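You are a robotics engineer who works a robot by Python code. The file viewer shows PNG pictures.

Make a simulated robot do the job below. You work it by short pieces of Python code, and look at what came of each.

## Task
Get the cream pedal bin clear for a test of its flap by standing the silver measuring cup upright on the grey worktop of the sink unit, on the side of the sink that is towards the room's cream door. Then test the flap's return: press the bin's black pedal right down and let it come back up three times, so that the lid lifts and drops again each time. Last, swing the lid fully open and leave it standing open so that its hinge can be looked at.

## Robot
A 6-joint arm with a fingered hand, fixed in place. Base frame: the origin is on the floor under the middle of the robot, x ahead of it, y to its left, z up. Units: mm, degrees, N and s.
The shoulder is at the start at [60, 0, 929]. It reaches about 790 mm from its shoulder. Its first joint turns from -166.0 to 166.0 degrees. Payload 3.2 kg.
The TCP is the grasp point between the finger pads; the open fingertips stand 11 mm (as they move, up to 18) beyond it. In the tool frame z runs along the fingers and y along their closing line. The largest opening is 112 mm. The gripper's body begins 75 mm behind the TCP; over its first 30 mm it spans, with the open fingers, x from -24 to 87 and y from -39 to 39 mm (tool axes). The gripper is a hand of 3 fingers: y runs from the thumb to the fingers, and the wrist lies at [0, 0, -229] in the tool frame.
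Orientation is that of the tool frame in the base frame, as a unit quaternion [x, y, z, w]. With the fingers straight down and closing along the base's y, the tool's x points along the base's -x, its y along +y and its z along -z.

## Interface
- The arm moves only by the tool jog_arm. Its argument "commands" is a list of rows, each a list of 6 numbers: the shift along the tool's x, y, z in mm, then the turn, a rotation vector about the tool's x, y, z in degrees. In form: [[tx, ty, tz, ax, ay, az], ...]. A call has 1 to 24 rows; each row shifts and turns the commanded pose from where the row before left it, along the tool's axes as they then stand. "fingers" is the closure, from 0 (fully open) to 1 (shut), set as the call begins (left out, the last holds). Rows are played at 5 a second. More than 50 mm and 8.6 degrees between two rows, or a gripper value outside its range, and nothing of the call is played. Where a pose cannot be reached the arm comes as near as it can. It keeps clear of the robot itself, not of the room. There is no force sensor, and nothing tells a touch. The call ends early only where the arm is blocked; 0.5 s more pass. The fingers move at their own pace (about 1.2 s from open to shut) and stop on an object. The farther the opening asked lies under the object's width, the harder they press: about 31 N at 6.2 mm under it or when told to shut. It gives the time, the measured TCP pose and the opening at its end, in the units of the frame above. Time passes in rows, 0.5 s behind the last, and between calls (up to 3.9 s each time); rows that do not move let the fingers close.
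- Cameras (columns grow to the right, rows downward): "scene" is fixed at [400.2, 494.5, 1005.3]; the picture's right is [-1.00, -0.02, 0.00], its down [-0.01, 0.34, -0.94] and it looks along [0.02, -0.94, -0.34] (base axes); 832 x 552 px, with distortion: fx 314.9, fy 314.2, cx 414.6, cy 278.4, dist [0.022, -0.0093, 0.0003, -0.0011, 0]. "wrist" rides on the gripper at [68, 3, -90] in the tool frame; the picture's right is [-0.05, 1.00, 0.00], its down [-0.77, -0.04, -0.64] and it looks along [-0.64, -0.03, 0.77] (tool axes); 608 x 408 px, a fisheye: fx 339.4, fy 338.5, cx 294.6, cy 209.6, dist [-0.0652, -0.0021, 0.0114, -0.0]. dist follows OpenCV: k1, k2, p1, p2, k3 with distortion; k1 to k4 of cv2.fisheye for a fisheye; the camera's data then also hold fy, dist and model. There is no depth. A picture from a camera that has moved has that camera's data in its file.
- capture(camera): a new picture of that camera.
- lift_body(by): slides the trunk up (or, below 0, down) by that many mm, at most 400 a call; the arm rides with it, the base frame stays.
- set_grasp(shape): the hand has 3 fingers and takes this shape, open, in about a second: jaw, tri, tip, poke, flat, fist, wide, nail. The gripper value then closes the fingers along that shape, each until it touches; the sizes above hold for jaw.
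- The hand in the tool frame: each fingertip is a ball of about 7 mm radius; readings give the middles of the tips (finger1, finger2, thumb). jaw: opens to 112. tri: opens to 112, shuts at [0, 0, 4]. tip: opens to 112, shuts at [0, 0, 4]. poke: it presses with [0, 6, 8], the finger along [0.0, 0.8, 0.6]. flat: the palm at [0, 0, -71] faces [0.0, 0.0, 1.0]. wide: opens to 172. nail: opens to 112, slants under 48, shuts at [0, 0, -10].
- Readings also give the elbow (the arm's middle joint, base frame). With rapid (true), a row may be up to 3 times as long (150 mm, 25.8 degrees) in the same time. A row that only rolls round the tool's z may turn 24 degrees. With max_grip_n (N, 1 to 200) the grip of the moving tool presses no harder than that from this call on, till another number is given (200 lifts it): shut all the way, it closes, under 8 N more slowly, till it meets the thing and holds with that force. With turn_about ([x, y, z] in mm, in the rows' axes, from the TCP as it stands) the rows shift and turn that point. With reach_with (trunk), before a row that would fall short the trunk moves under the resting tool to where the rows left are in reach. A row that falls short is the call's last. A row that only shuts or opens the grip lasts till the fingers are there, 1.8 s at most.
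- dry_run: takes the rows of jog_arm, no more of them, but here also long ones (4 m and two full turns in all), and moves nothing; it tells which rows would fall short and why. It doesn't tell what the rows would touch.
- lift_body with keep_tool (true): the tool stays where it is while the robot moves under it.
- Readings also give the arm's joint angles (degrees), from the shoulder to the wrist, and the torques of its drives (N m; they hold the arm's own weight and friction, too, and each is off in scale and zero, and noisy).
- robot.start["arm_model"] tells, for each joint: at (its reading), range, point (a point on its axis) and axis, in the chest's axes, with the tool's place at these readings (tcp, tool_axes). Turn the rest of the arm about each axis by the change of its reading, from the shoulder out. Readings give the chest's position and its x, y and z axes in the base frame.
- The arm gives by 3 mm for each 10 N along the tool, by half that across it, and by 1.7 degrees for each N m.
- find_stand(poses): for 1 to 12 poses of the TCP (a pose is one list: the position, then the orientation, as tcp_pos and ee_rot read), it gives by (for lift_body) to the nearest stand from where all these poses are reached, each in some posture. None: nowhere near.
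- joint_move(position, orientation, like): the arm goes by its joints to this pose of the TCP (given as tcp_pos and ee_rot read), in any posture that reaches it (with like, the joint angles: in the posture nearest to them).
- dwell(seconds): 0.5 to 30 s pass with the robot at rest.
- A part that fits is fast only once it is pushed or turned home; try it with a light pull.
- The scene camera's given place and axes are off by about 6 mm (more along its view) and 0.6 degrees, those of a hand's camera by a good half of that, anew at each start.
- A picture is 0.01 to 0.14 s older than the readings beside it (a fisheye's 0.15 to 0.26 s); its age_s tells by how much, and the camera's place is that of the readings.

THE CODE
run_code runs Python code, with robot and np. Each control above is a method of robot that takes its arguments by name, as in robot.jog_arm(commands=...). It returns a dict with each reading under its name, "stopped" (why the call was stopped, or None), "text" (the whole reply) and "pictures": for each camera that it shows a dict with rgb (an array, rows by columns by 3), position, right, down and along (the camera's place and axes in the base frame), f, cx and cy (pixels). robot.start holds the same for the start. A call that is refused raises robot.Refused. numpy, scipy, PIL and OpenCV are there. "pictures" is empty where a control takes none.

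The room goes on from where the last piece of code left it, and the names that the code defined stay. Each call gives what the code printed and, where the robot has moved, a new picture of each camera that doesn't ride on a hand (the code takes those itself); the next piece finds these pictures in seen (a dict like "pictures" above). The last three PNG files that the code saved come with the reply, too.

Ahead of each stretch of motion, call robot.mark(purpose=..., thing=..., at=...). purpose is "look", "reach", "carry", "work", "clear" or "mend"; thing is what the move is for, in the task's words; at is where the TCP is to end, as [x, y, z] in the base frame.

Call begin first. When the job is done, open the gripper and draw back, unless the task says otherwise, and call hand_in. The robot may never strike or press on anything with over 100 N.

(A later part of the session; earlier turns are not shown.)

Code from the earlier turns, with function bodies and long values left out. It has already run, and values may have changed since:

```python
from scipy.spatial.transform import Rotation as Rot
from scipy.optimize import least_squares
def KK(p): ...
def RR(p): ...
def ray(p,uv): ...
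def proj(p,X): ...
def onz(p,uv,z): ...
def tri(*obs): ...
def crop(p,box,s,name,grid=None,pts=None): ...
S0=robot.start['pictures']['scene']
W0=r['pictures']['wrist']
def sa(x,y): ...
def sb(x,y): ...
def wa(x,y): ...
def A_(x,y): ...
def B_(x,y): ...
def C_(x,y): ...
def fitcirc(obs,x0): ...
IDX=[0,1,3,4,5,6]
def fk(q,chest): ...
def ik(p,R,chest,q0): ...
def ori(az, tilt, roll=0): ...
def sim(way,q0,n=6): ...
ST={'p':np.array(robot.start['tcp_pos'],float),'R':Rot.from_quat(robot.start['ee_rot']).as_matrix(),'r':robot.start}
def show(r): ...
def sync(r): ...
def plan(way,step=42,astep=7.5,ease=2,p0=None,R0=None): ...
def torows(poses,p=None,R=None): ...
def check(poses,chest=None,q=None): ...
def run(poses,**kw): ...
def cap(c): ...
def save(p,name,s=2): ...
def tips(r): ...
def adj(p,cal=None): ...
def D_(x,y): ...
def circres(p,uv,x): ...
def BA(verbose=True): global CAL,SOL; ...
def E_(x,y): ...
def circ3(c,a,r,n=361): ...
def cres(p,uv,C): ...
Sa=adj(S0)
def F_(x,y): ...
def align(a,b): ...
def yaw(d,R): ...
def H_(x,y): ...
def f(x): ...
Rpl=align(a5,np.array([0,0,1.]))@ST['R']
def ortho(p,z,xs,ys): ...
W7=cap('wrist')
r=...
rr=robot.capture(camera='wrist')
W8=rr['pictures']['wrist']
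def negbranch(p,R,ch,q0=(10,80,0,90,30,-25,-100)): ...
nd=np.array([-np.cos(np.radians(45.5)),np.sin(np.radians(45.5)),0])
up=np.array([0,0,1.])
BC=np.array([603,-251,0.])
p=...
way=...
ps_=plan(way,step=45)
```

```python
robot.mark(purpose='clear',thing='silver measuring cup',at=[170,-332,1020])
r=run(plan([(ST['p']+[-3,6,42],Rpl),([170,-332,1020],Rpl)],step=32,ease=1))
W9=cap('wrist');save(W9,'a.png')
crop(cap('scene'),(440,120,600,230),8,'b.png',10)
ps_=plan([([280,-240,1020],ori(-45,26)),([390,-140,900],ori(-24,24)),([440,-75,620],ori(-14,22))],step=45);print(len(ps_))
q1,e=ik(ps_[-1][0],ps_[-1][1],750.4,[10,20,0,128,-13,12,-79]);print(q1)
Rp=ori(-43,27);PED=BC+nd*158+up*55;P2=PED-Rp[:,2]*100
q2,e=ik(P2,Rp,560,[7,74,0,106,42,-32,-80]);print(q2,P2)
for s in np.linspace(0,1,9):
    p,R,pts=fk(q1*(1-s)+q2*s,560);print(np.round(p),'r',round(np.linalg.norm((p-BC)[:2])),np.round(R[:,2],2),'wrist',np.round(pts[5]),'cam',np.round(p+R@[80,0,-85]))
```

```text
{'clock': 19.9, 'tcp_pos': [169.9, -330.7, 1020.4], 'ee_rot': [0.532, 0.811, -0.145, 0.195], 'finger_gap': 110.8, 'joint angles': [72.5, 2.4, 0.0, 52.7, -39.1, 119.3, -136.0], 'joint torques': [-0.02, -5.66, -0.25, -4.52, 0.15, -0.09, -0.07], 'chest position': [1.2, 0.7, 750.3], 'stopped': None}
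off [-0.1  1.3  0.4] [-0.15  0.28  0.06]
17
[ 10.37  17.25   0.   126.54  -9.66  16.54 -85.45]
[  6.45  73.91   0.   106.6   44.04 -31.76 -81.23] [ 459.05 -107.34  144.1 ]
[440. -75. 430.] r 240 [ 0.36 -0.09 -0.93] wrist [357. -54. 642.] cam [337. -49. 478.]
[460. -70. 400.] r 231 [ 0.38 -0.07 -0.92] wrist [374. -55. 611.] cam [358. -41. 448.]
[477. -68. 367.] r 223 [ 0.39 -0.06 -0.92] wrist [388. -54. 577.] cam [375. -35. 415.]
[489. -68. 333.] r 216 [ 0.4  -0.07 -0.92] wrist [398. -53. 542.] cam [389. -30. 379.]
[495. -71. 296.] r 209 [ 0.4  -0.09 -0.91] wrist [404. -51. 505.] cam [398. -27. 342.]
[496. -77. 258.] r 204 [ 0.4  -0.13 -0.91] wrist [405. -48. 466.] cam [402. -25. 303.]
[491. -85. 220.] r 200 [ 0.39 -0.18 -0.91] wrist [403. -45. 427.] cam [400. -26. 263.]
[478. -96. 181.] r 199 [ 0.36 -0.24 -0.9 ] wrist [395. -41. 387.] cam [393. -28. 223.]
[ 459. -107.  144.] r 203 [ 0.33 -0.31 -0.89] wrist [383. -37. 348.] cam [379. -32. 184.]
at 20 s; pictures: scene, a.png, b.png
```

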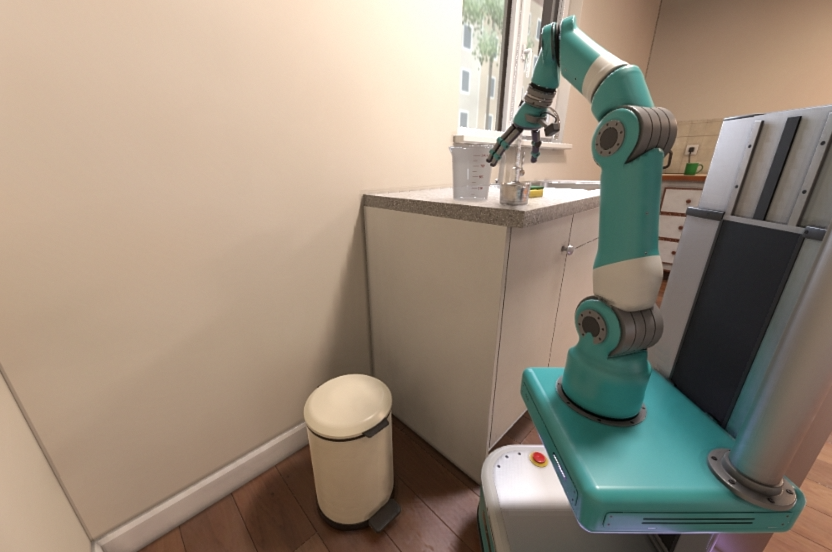

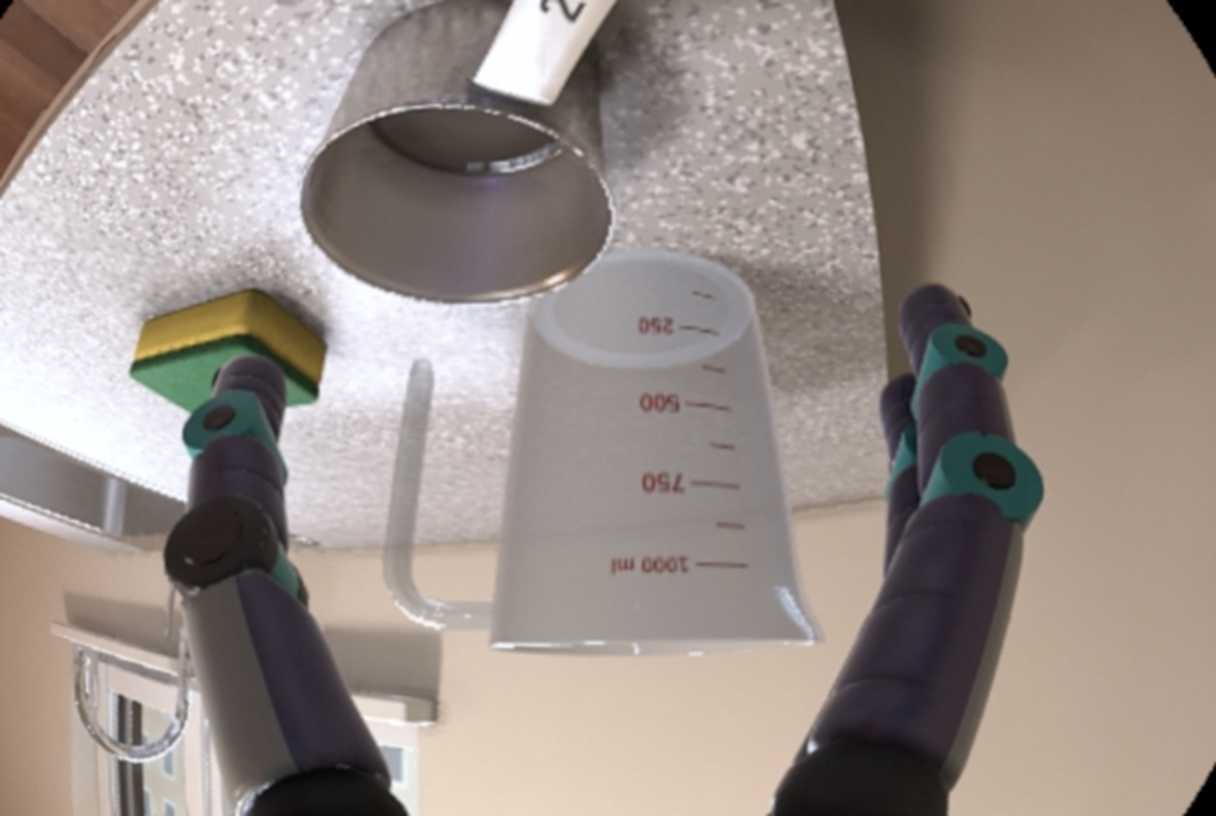

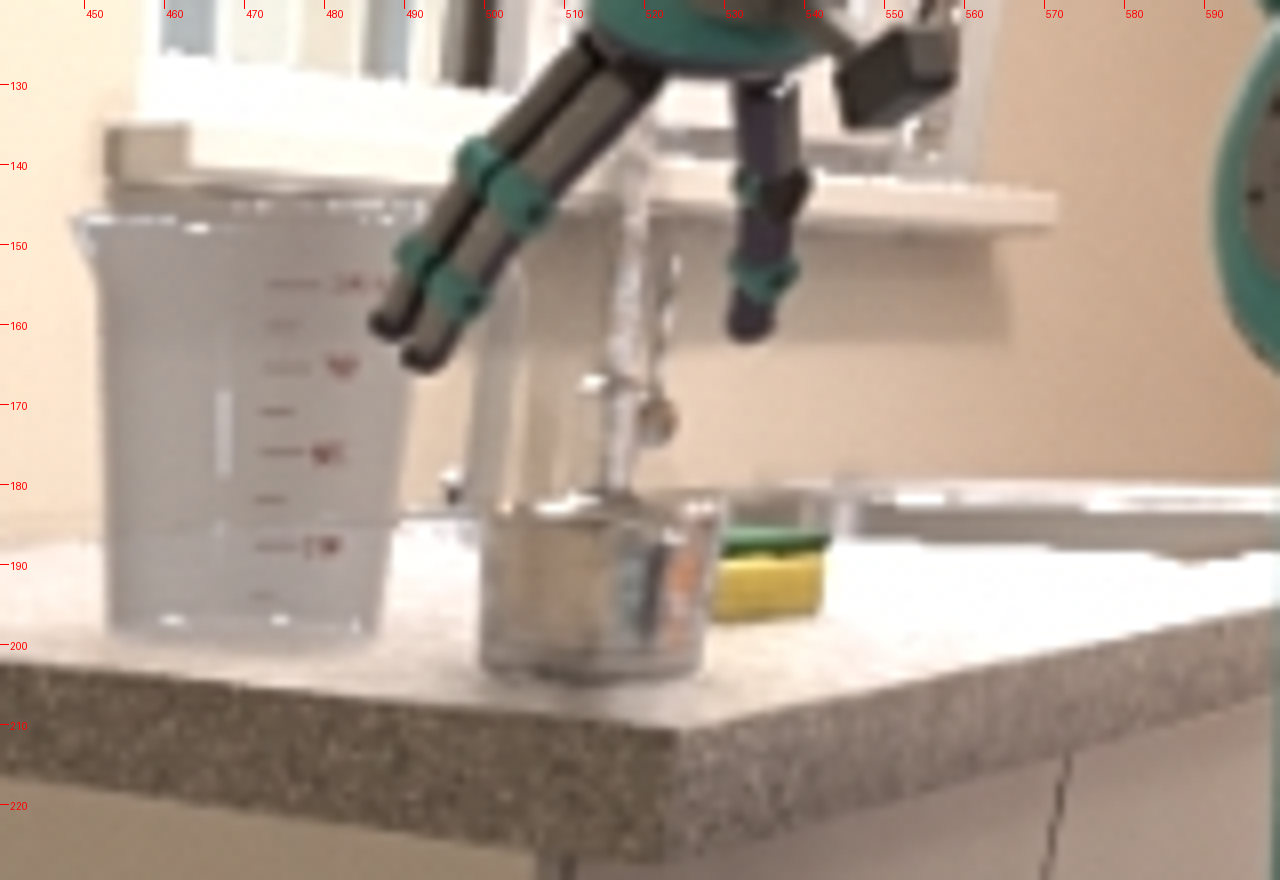

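```python
robot.mark(purpose='reach',thing="bin's black pedal",at=[492,-138,60])
r=run(ps_,fingers=1.0,max_grip_n=200)
Wb=cap('wrist');save(Wb,'a.png')
r=robot.lift_body(by=-190);sync(r);show(r);print(r['fingertips']);Rc=r
Wc=cap('wrist');save(Wc,'b.png')
```

```text
{'clock': 23.7, 'tcp_pos': [441.9, -74.4, 620.2], 'ee_rot': [0.12, 0.974, -0.025, 0.189], 'finger_gap': 11.0, 'joint angles': [10.2, 17.4, 0.0, 126.3, -10.3, 16.6, -84.8], 'joint torques': [-0.56, -8.95, -0.31, -4.05, -0.05, -0.23, 0.02], 'chest position': [1.3, 0.7, 750.4], 'stopped': None}
off [1.9 0.6 0.2] [-0.18  0.06 -0.08]
{'clock': 26.6, 'tcp_pos': [440.4, -74.9, 431.5], 'ee_rot': [0.12, 0.974, -0.025, 0.189], 'finger_gap': 0.1, 'joint angles': [10.2, 17.3, 0.0, 126.4, -10.3, 16.7, -84.7], 'joint torques': [-0.26, -8.81, -0.19, -3.89, -0.02, -0.22, 0.04], 'chest position': [1.1, -0.3, 561.5], 'stopped': None}
[[10.1, -4.6, 1.3], [-9.0, -4.4, 0.9], [0.1, 7.1, -2.2]]
at 27 s; pictures: scene, a.png, b.png
```

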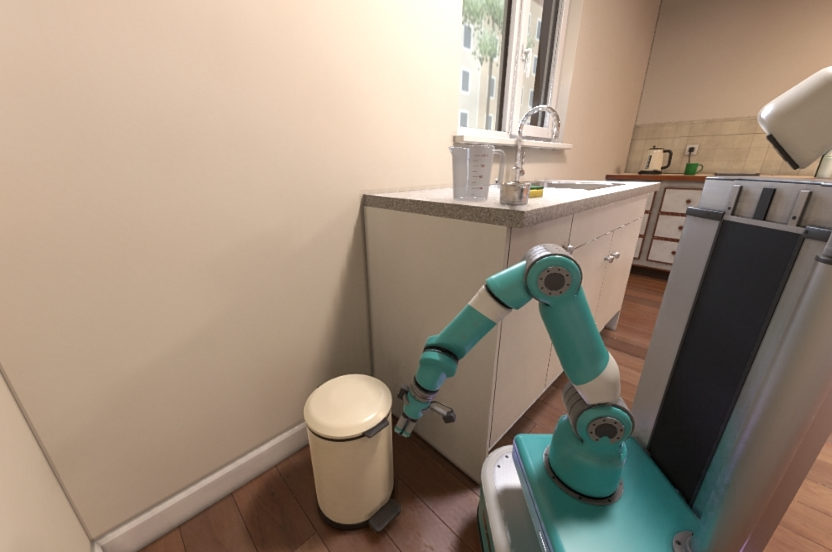

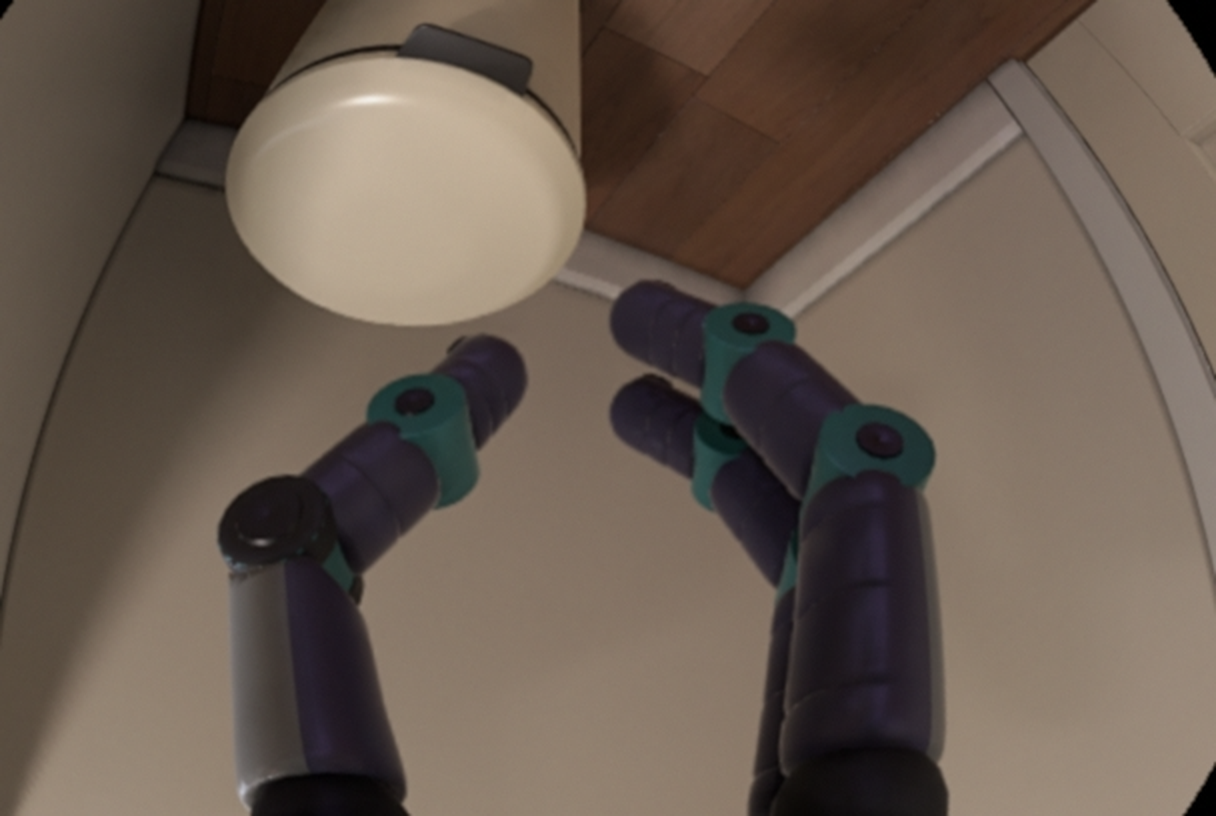

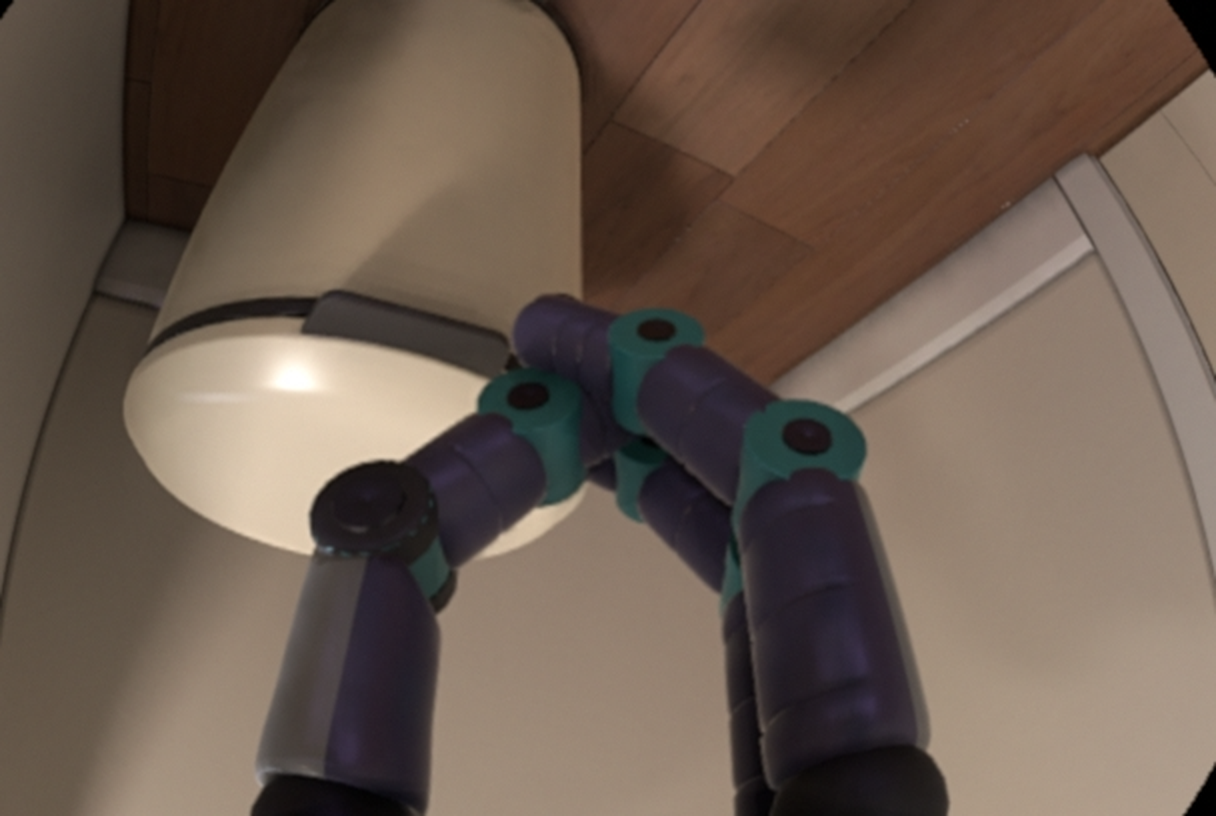

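```python
crop(Wb,(105,0,305,170),6,'a.png',10)
crop(Wc,(55,120,305,290),5,'b.png',10)
Sc=cap('scene')
crop(Sc,(295,360,420,545),6,'c.png',10)
```

```text
at 29 s; pictures: a.png, b.png, c.png
```

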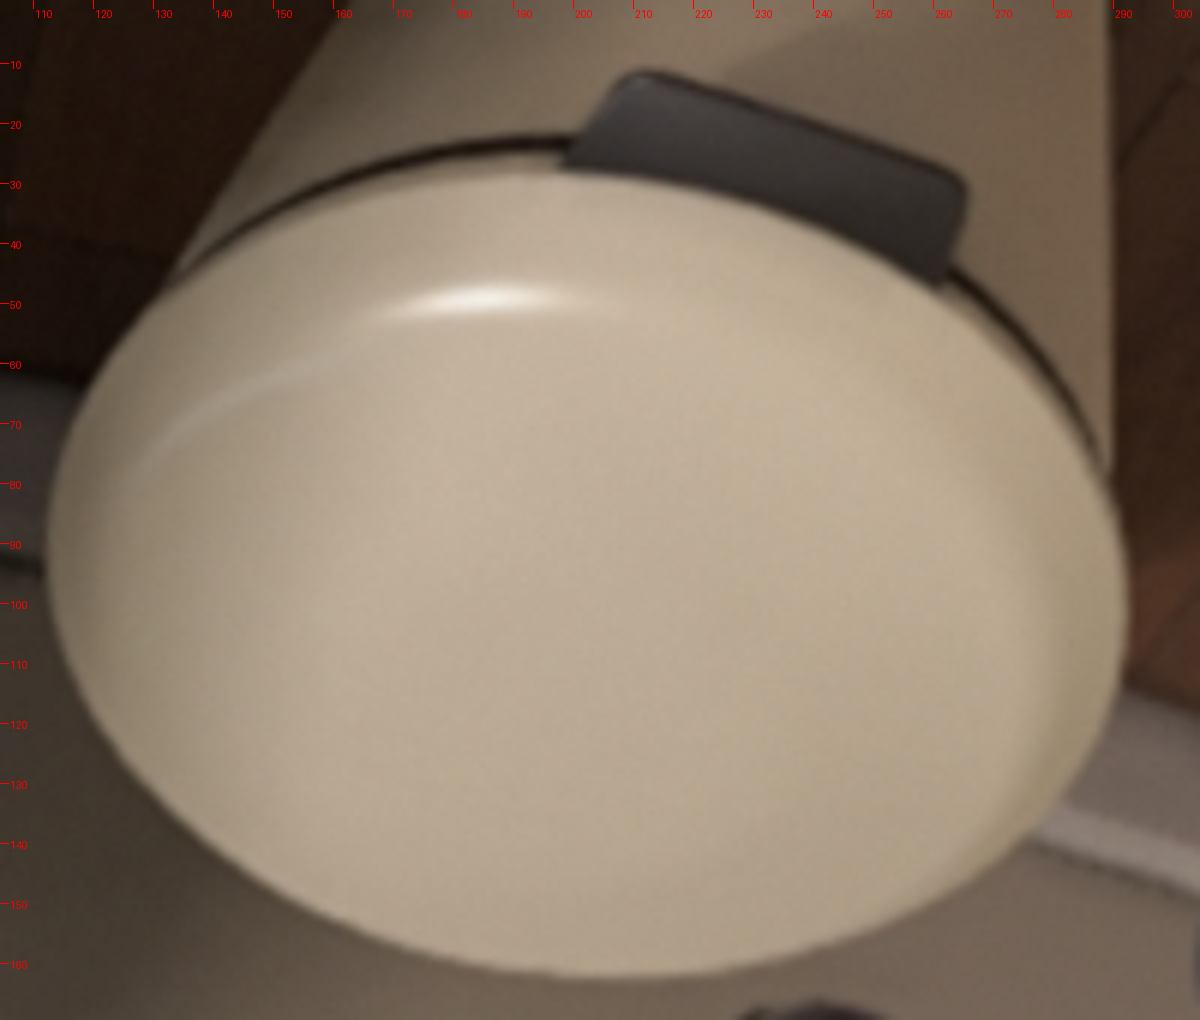

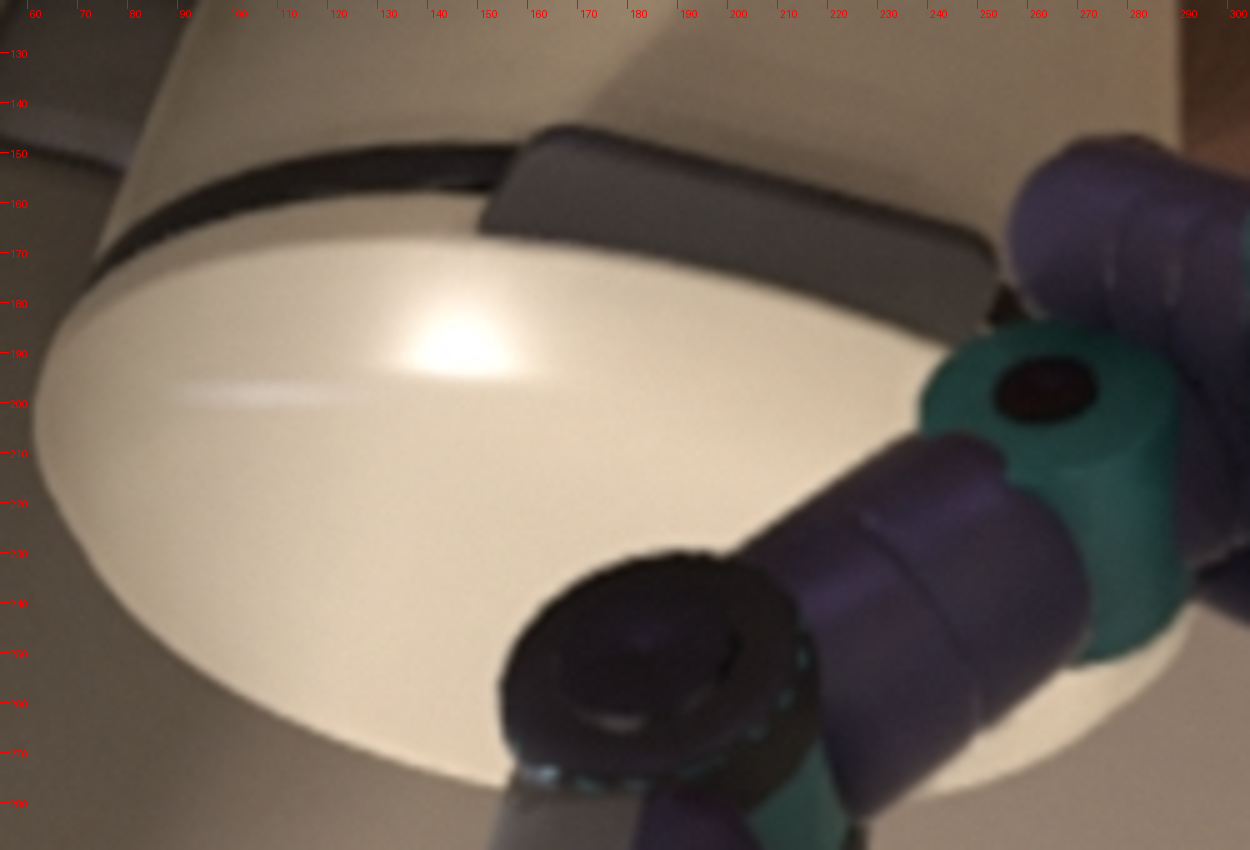

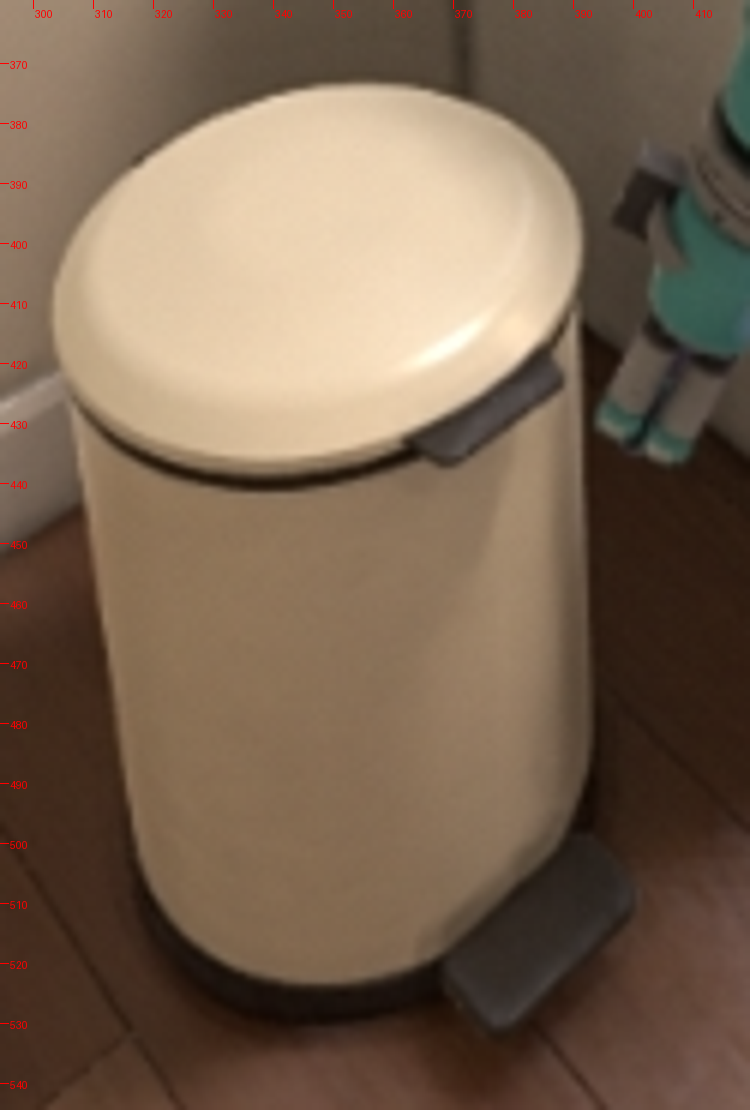

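```python
def Pb(x,y): return (105+x/6-.5,y/6-.5)
def Pc(x,y): return (55+x/5-.5,120+y/5-.5)
def Ps(x,y): return (295+x/6-.5,360+y/6-.5)
Wba,Wca=adj(Wb),adj(Wc)
print('tab root1',tri((Wba,Pb(558,168)),(Wca,Pc(477,233)),(Sa,Ps(548,350))))
print('tab root2',tri((Wba,Pb(945,292)),(Sa,Ps(403,441))))
print('tab c1 top',tri((Wba,Pb(630,66)),(Wca,Pc(545,125)),(Sa,Ps(567,378))))
print('tab c2 top',tri((Wba,Pb(972,178)),(Wca,Pc(1005,252)),(Sa,Ps(452,466))))
band=[(Wb,[Pb(*q) for q in [(175,273),(260,212),(400,152),(540,133),(960,265),(1040,345),(1095,440)]]),(Wc,[Pc(*q) for q in [(100,257),(180,197),(300,157),(420,143),(500,146)]]),(S0,[Ps(*q) for q in [(80,415),(150,468),(260,490),(380,470)]])]
s=least_squares(lambda x:np.concatenate([cres(p,u,circ3(x[:3],up,x[3])) for p,u in band]),[603,-251,345,124]);print('band low',s.x,np.round(s.fun,1))
lidr=[(Wb,[Pb(*q) for q in [(47,550),(90,380),(200,275),(350,200),(550,172),(750,205),(950,295),(1080,440),(1128,600)]]),(Wc,[Pc(*q) for q in [(35,410),(70,330),(200,260),(430,235),(700,268),(930,340)]]),(S0,[Ps(*q) for q in [(53,320),(90,400),(240,458),(400,438),(560,322),(583,240)]])]
s=least_squares(lambda x:np.concatenate([cres(p,u,circ3(x[:3],up,x[3])) for p,u in lidr]),[603,-251,355,127]);print('lid rim',s.x,np.round(s.fun,1));LID=s.x
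q2,e=ik(P2,Rp,561.5,[7,74,0,106,42,-32,-80]);print(q2,e)
r=robot.joint_move(position=[float(x) for x in P2],orientation=[float(x) for x in Rot.from_matrix(Rp).as_quat()],like=[float(x) for x in q2]);sync(r);show(r);Rd=r
Wd=cap('wrist');save(Wd,'a.png')
```

```text
tab root1 (array([ 489.12, -191.57,  357.26]), [2.3, 1.5, 2.1])
tab root2 (array([ 544.71, -138.99,  356.18]), [0.2, 0.2])
tab c1 top (array([ 477.03, -172.6 ,  354.99]), [1.0, 2.7, 2.1])
tab c2 top (array([ 521.47, -124.73,  356.38]), [0.8, 1.4, 0.6])
band low [ 601.57 -249.85  338.9   122.21] [-1.1 -0.2 -0.2  0.2 -0.1 -0.1  0.1  1.1  0.5 -0.2 -0.6 -0.2 -0.5  0.1
  0.5  0.9]
lid rim [ 602.23 -250.07  355.74  123.94] [-1.2 -1.8 -0.1  0.1  0.4  0.8 -0.7 -0.2 -0.1  1.6  0.7  0.2 -0.  -0.4
 -0.7 -0.   0.6  1.1  0.4 -0.6 -0.6]
[  6.45  74.19   0.   106.36  43.99 -31.81 -81.15] 3.8029109574086613e-13
{'clock': 33.4, 'tcp_pos': [460.0, -106.4, 144.0], 'ee_rot': [0.356, 0.905, -0.085, 0.219], 'finger_gap': 0.1, 'joint angles': [6.4, 74.2, 0.0, 106.4, 44.0, -32.0, -81.1], 'joint torques': [-0.11, -14.41, -0.26, -1.79, 0.05, -0.17, -0.06], 'chest position': [1.1, -0.3, 561.5], 'stopped': None}
at 34 s; pictures: scene, a.png
```

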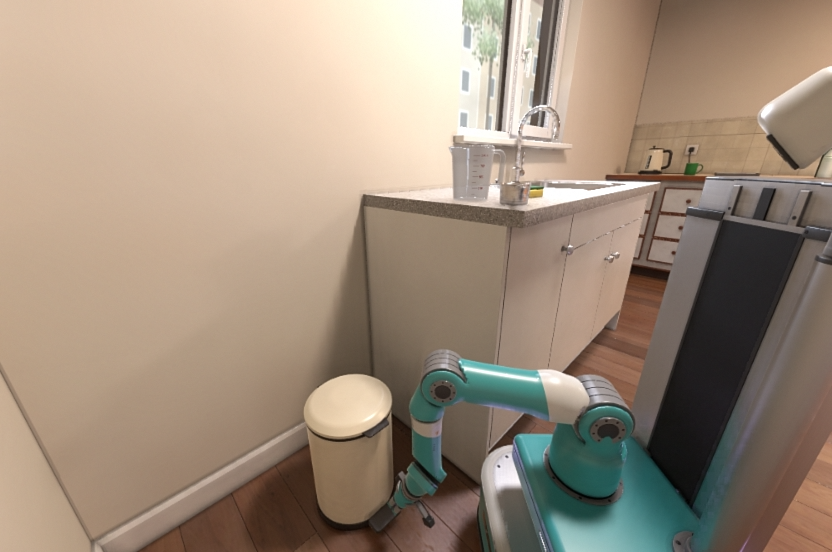

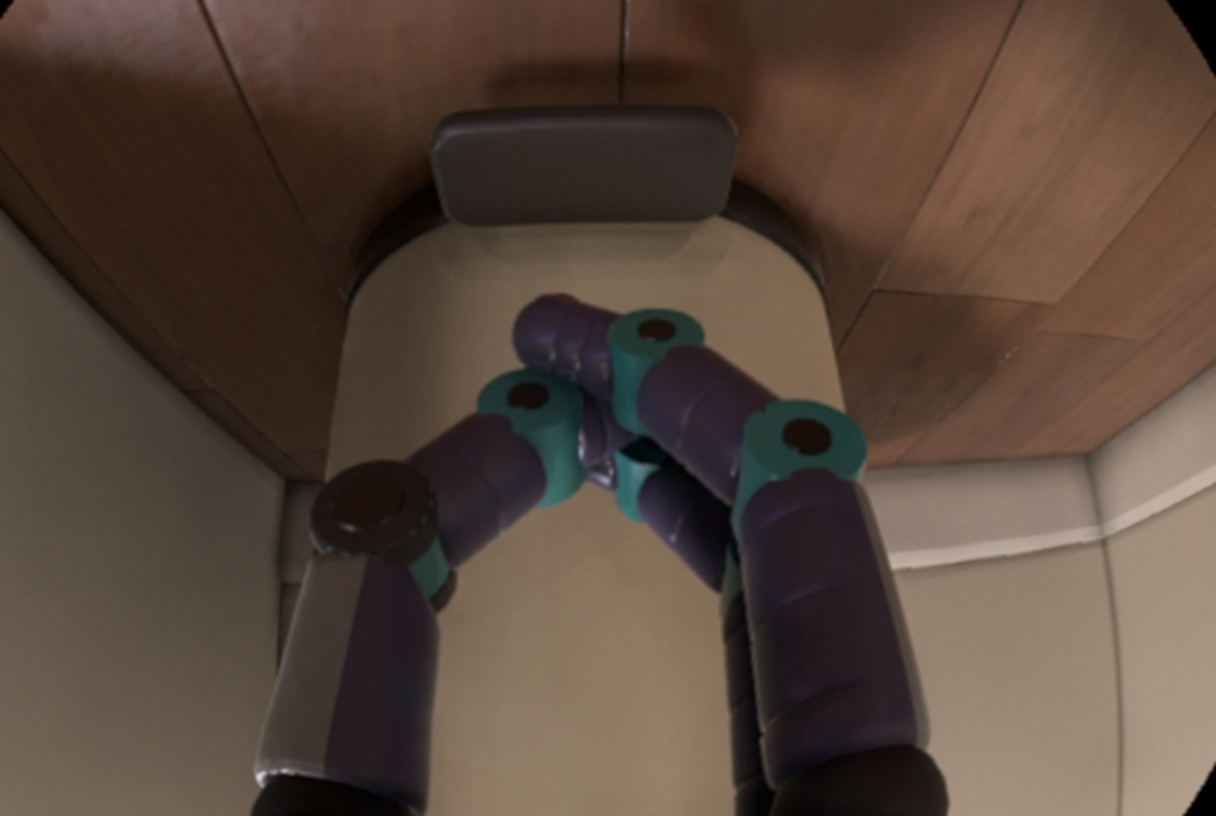

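```python
crop(Wd,(160,20,430,170),5,'a.png',10)
Wda=adj(Wd);BC=np.array([602,-250,0.]);nd=np.array([-np.cos(np.radians(45.5)),np.sin(np.radians(45.5)),0]);td=np.cross(up,nd)
def loc(X): X=np.array(X)-BC;return np.round([X@nd,X@td,X[2]],1)
print('c1',[loc(x) for x in tri((Wda,wa(430,126)),(Sa,C_(830,353)),(adj(W0),A_(735,68)))[:1]])
print('c2',[loc(x) for x in tri((Wda,wa(742,117)),(Sa,C_(610,552)),(adj(W0),A_(890,200)))[:1]])
print('r1',[loc(x) for x in tri((Wda,wa(450,227)),(Sa,C_(740,245)))[:1]])
print('r2',[loc(x) for x in tri((Wda,wa(722,221)),(Sa,C_(520,462)))[:1]])
for z in (40,44,48,52):
    print(z,[loc(onz(Wda,wa(*q),z)) for q in [(585,105),(585,119),(585,223),(433,160),(737,150)]],[loc(onz(Sa,C_(*q),z)) for q in [(720,452),(630,365),(565,510),(790,290)]])
print('tab',loc([477,-172.6,355]),loc([521.5,-124.7,356.4]),loc([489.1,-191.6,357]),loc([544.7,-139,356]))
```

```text
c1 [array([172.4,  47. ,  45.5])]
c2 [array([173.1, -41.6,  46.6])]
r1 [array([123.6,  49.4,  44.1])]
r2 [array([130.1, -44.7,  47.7])]
40 [array([175.6,   0.5,  40. ]), array([170. ,   0.5,  40. ]), array([120.4,   0.4,  40. ]), array([155.3,  48. ,  40. ]), array([158.3, -46.8,  40. ])] [array([166.8,   6.7,  40. ]), array([125.3,   2.6,  40. ]), array([146.1, -39.3,  40. ]), array([143.4,  56.6,  40. ])]
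44 [array([179. ,   0.5,  44. ]), array([173.4,   0.5,  44. ]), array([125.2,   0.5,  44. ]), array([159.2,  46.8,  44. ]), array([162.1, -45.5,  44. ])] [array([168.9,   5.2,  44. ]), array([127.5,   1. ,  44. ]), array([148.3, -40.7,  44. ]), array([145.6,  54.8,  44. ])]
48 [array([182.3,   0.6,  48. ]), array([176.9,   0.6,  48. ]), array([130. ,   0.6,  48. ]), array([163.1,  45.7,  48. ]), array([165.9, -44.2,  48. ])] [array([171. ,   3.6,  48. ]), array([129.8,  -0.5,  48. ]), array([150.5, -42.1,  48. ]), array([147.7,  53. ,  48. ])]
52 [array([185.6,   0.7,  52. ]), array([180.4,   0.7,  52. ]), array([134.8,   0.6,  52. ]), array([166.9,  44.5,  52. ]), array([169.7, -42.9,  52. ])] [array([173.,   2.,  52.]), array([132. ,  -2.1,  52. ]), array([152.7, -43.5,  52. ]), array([149.9,  51.2,  52. ])]
tab [142.8  34.9 355. ] [145.8 -30.4 356.4] [120.8  39.6 357. ] [119.3 -36.9 356. ]
at 34 s; pictures: a.png
```

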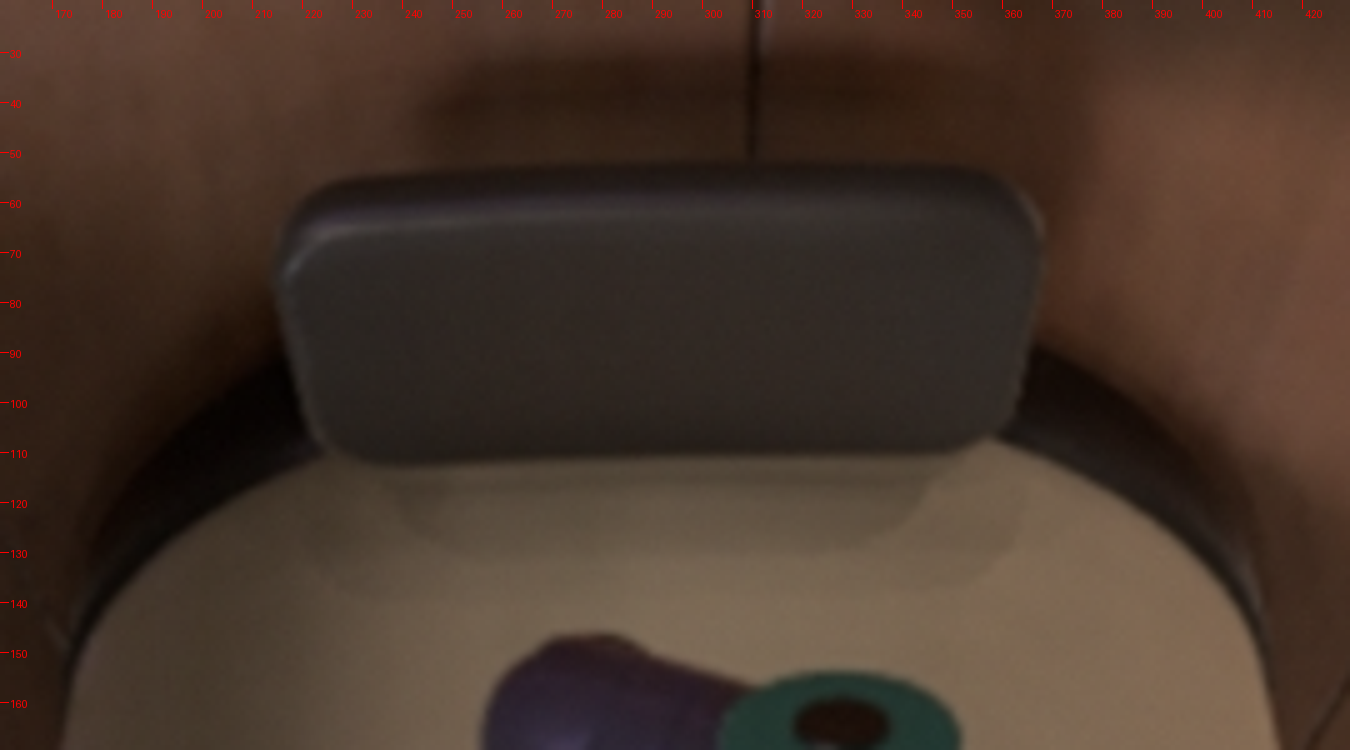

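```python
def PP(z,rad=150): return BC+nd*rad+td*(-2)+up*z
robot.mark(purpose='reach',thing="bin's black pedal",at=np.round(PP(62)).tolist())
r=run(plan([(PP(85,160),Rp),(PP(62),Rp)],step=28,ease=1));Rtop=r
We=cap('wrist');save(We,'a.png')
robot.mark(purpose='work',thing="bin's black pedal",at=np.round(PP(30)).tolist())
r=run([(PP(z),Rp) for z in (57,52,47,42,38)]);print(r['fingertips'])
Wf=cap('wrist');save(Wf,'b.png')
Sf=cap('scene');crop(Sf,(260,260,460,552),4,'c.png',10)
```

```text
{'clock': 35.8, 'tcp_pos': [497.0, -143.0, 61.3], 'ee_rot': [0.357, 0.905, -0.087, 0.216], 'finger_gap': 0.1, 'joint angles': [11.3, 91.8, 0.0, 79.1, 51.1, -22.8, -99.0], 'joint torques': [-0.14, -15.12, -0.28, -2.37, -0.08, -0.25, 0.05], 'chest position': [1.1, -0.3, 561.5], 'stopped': None}
off [-1.3 -1.4 -0.7] [-0.08  0.18 -0.1 ]
{'clock': 37.9, 'tcp_pos': [499.8, -143.0, 43.7], 'ee_rot': [0.356, 0.904, -0.087, 0.218], 'finger_gap': 0.1, 'joint angles': [11.0, 95.9, 0.0, 73.8, 53.4, -22.1, -101.7], 'joint torques': [0.69, -5.63, -0.27, 1.08, 0.38, 1.01, 0.06], 'chest position': [0.7, -0.2, 561.4], 'stopped': None}
off [ 1.5 -1.4  5.7] [-0.2  -0.04 -0.02]
[[10.1, -5.7, -1.4], [-9.0, -4.4, 0.9], [0.1, 7.1, -2.2]]
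at 39 s; pictures: scene, a.png, b.png, c.png
```

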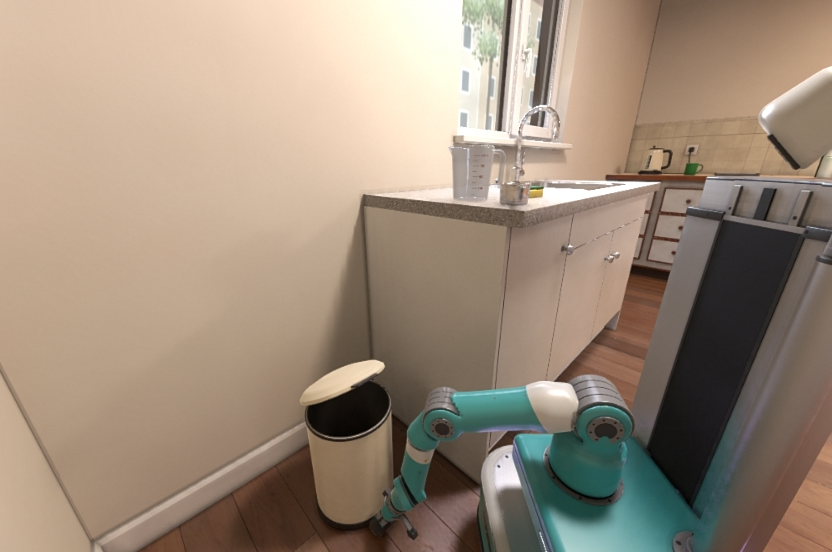

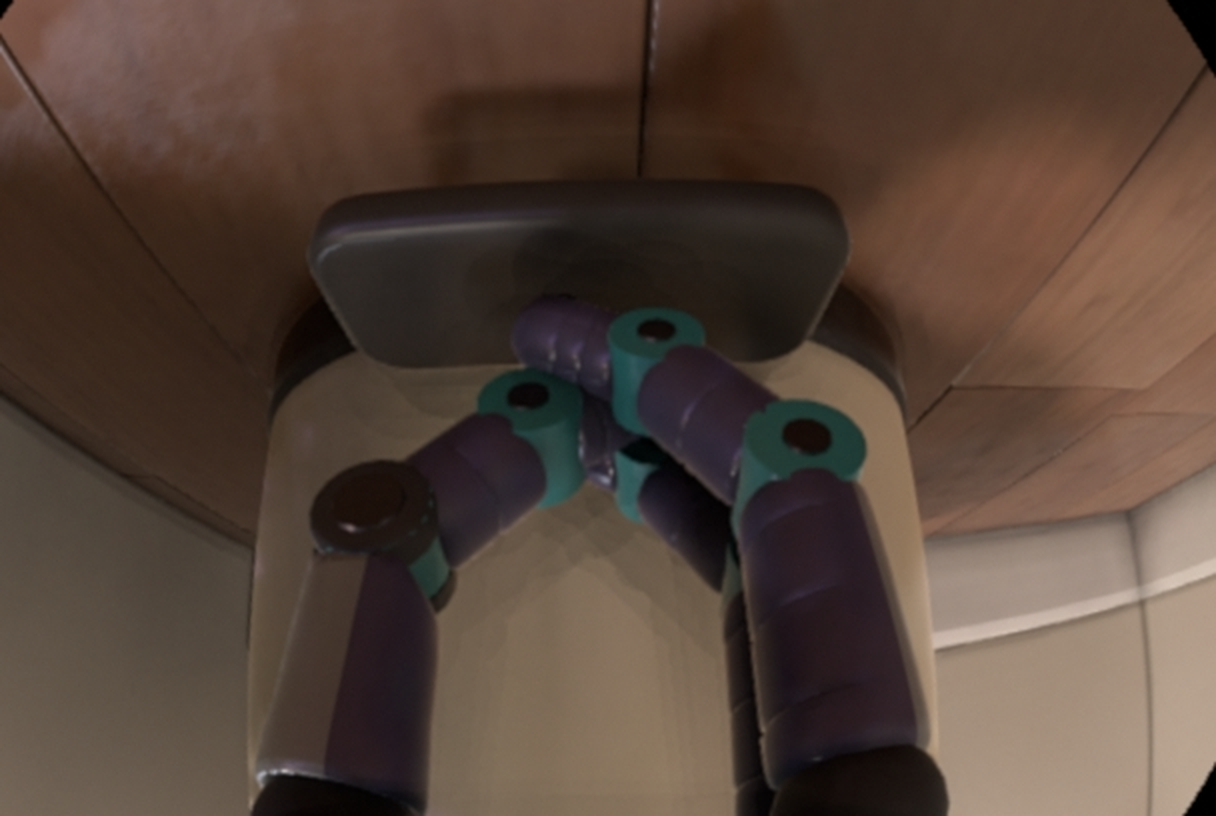

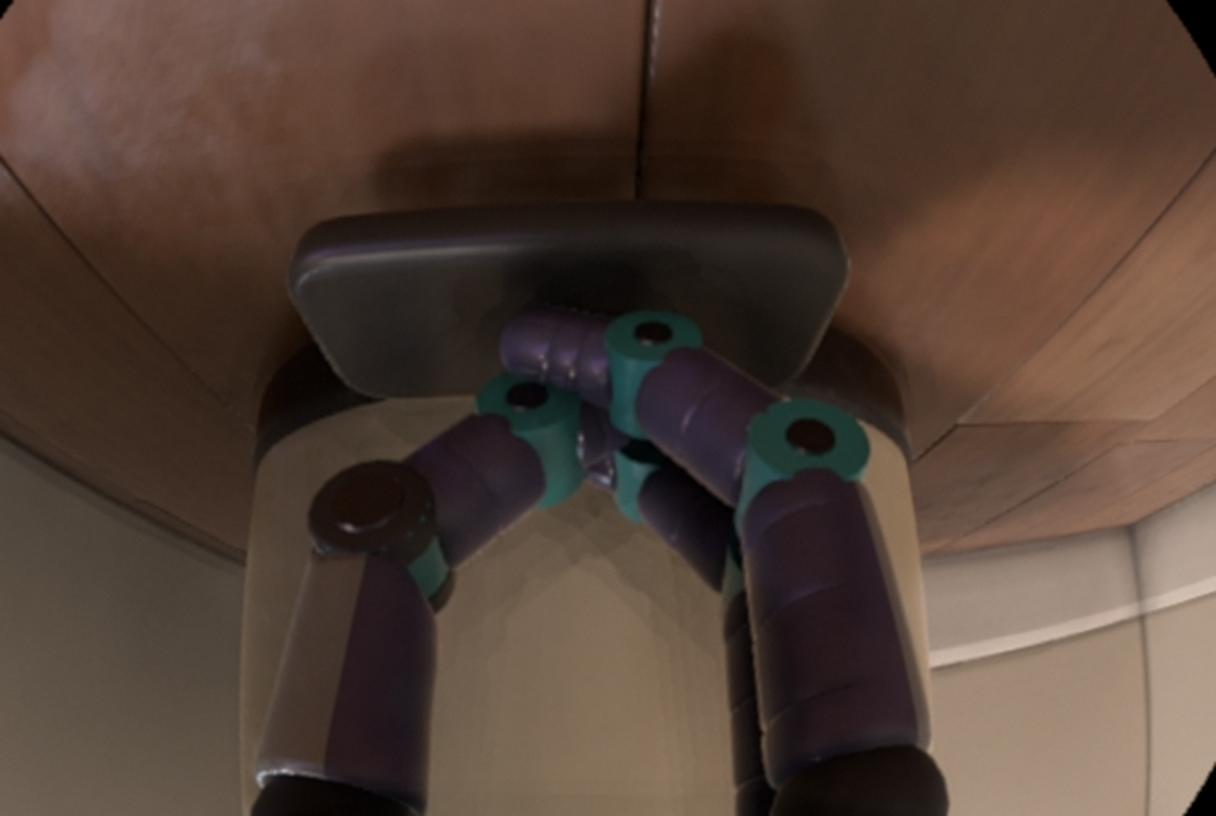

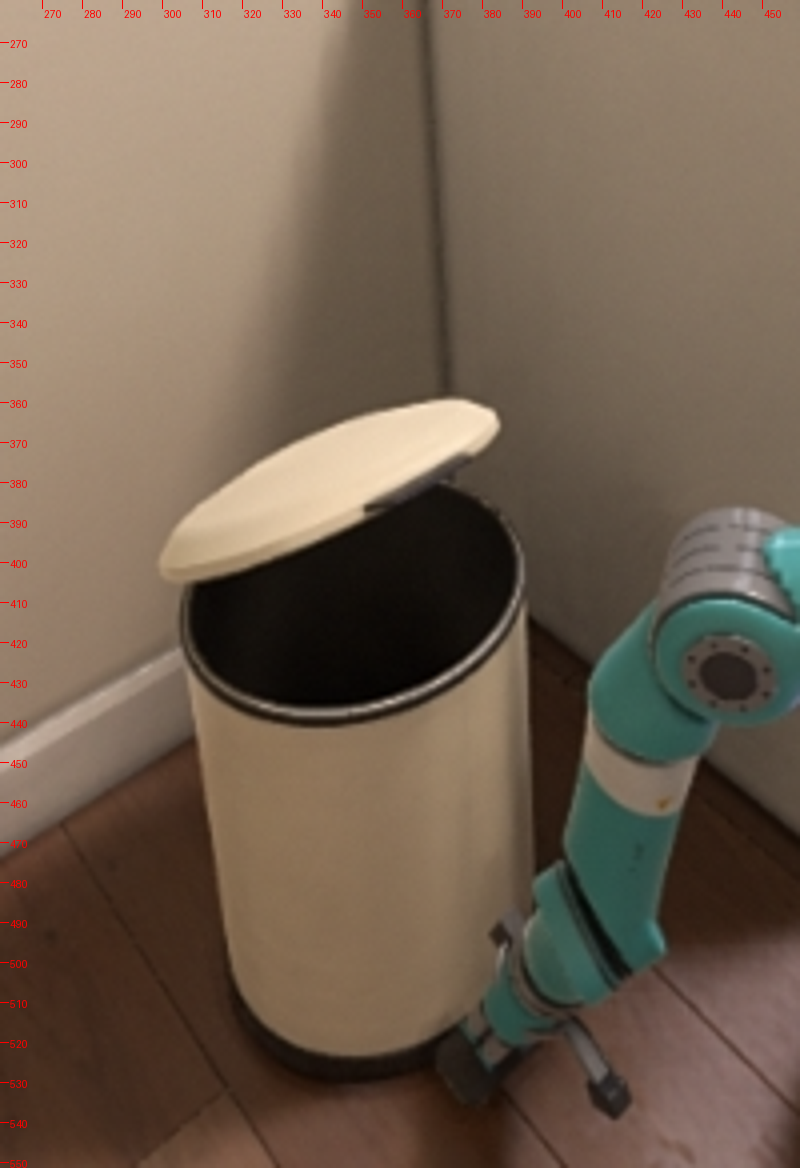

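```python
r=run([(PP(z),Rp) for z in (34,30,27,24)]);print(r['fingertips'])
Wg=cap('wrist');save(Wg,'b.png')
Sg=cap('scene');crop(Sg,(260,260,460,552),4,'c.png',10)
```

```text
{'clock': 42.5, 'tcp_pos': [497.7, -143.1, 27.4], 'ee_rot': [0.354, 0.906, -0.087, 0.217], 'finger_gap': 0.1, 'joint angles': [11.2, 99.2, 0.0, 69.9, 54.5, -21.6, -103.3], 'joint torques': [-0.2, -9.66, -0.29, -0.15, 0.14, 0.5, 0.05], 'chest position': [0.8, -0.2, 561.4], 'stopped': None}
off [-0.6 -1.5  3.4] [-0.19  0.14  0.26]
[[10.5, -5.4, -0.4], [-9.0, -4.4, 0.9], [0.1, 7.1, -2.2]]
at 44 s; pictures: scene, b.png, c.png
```

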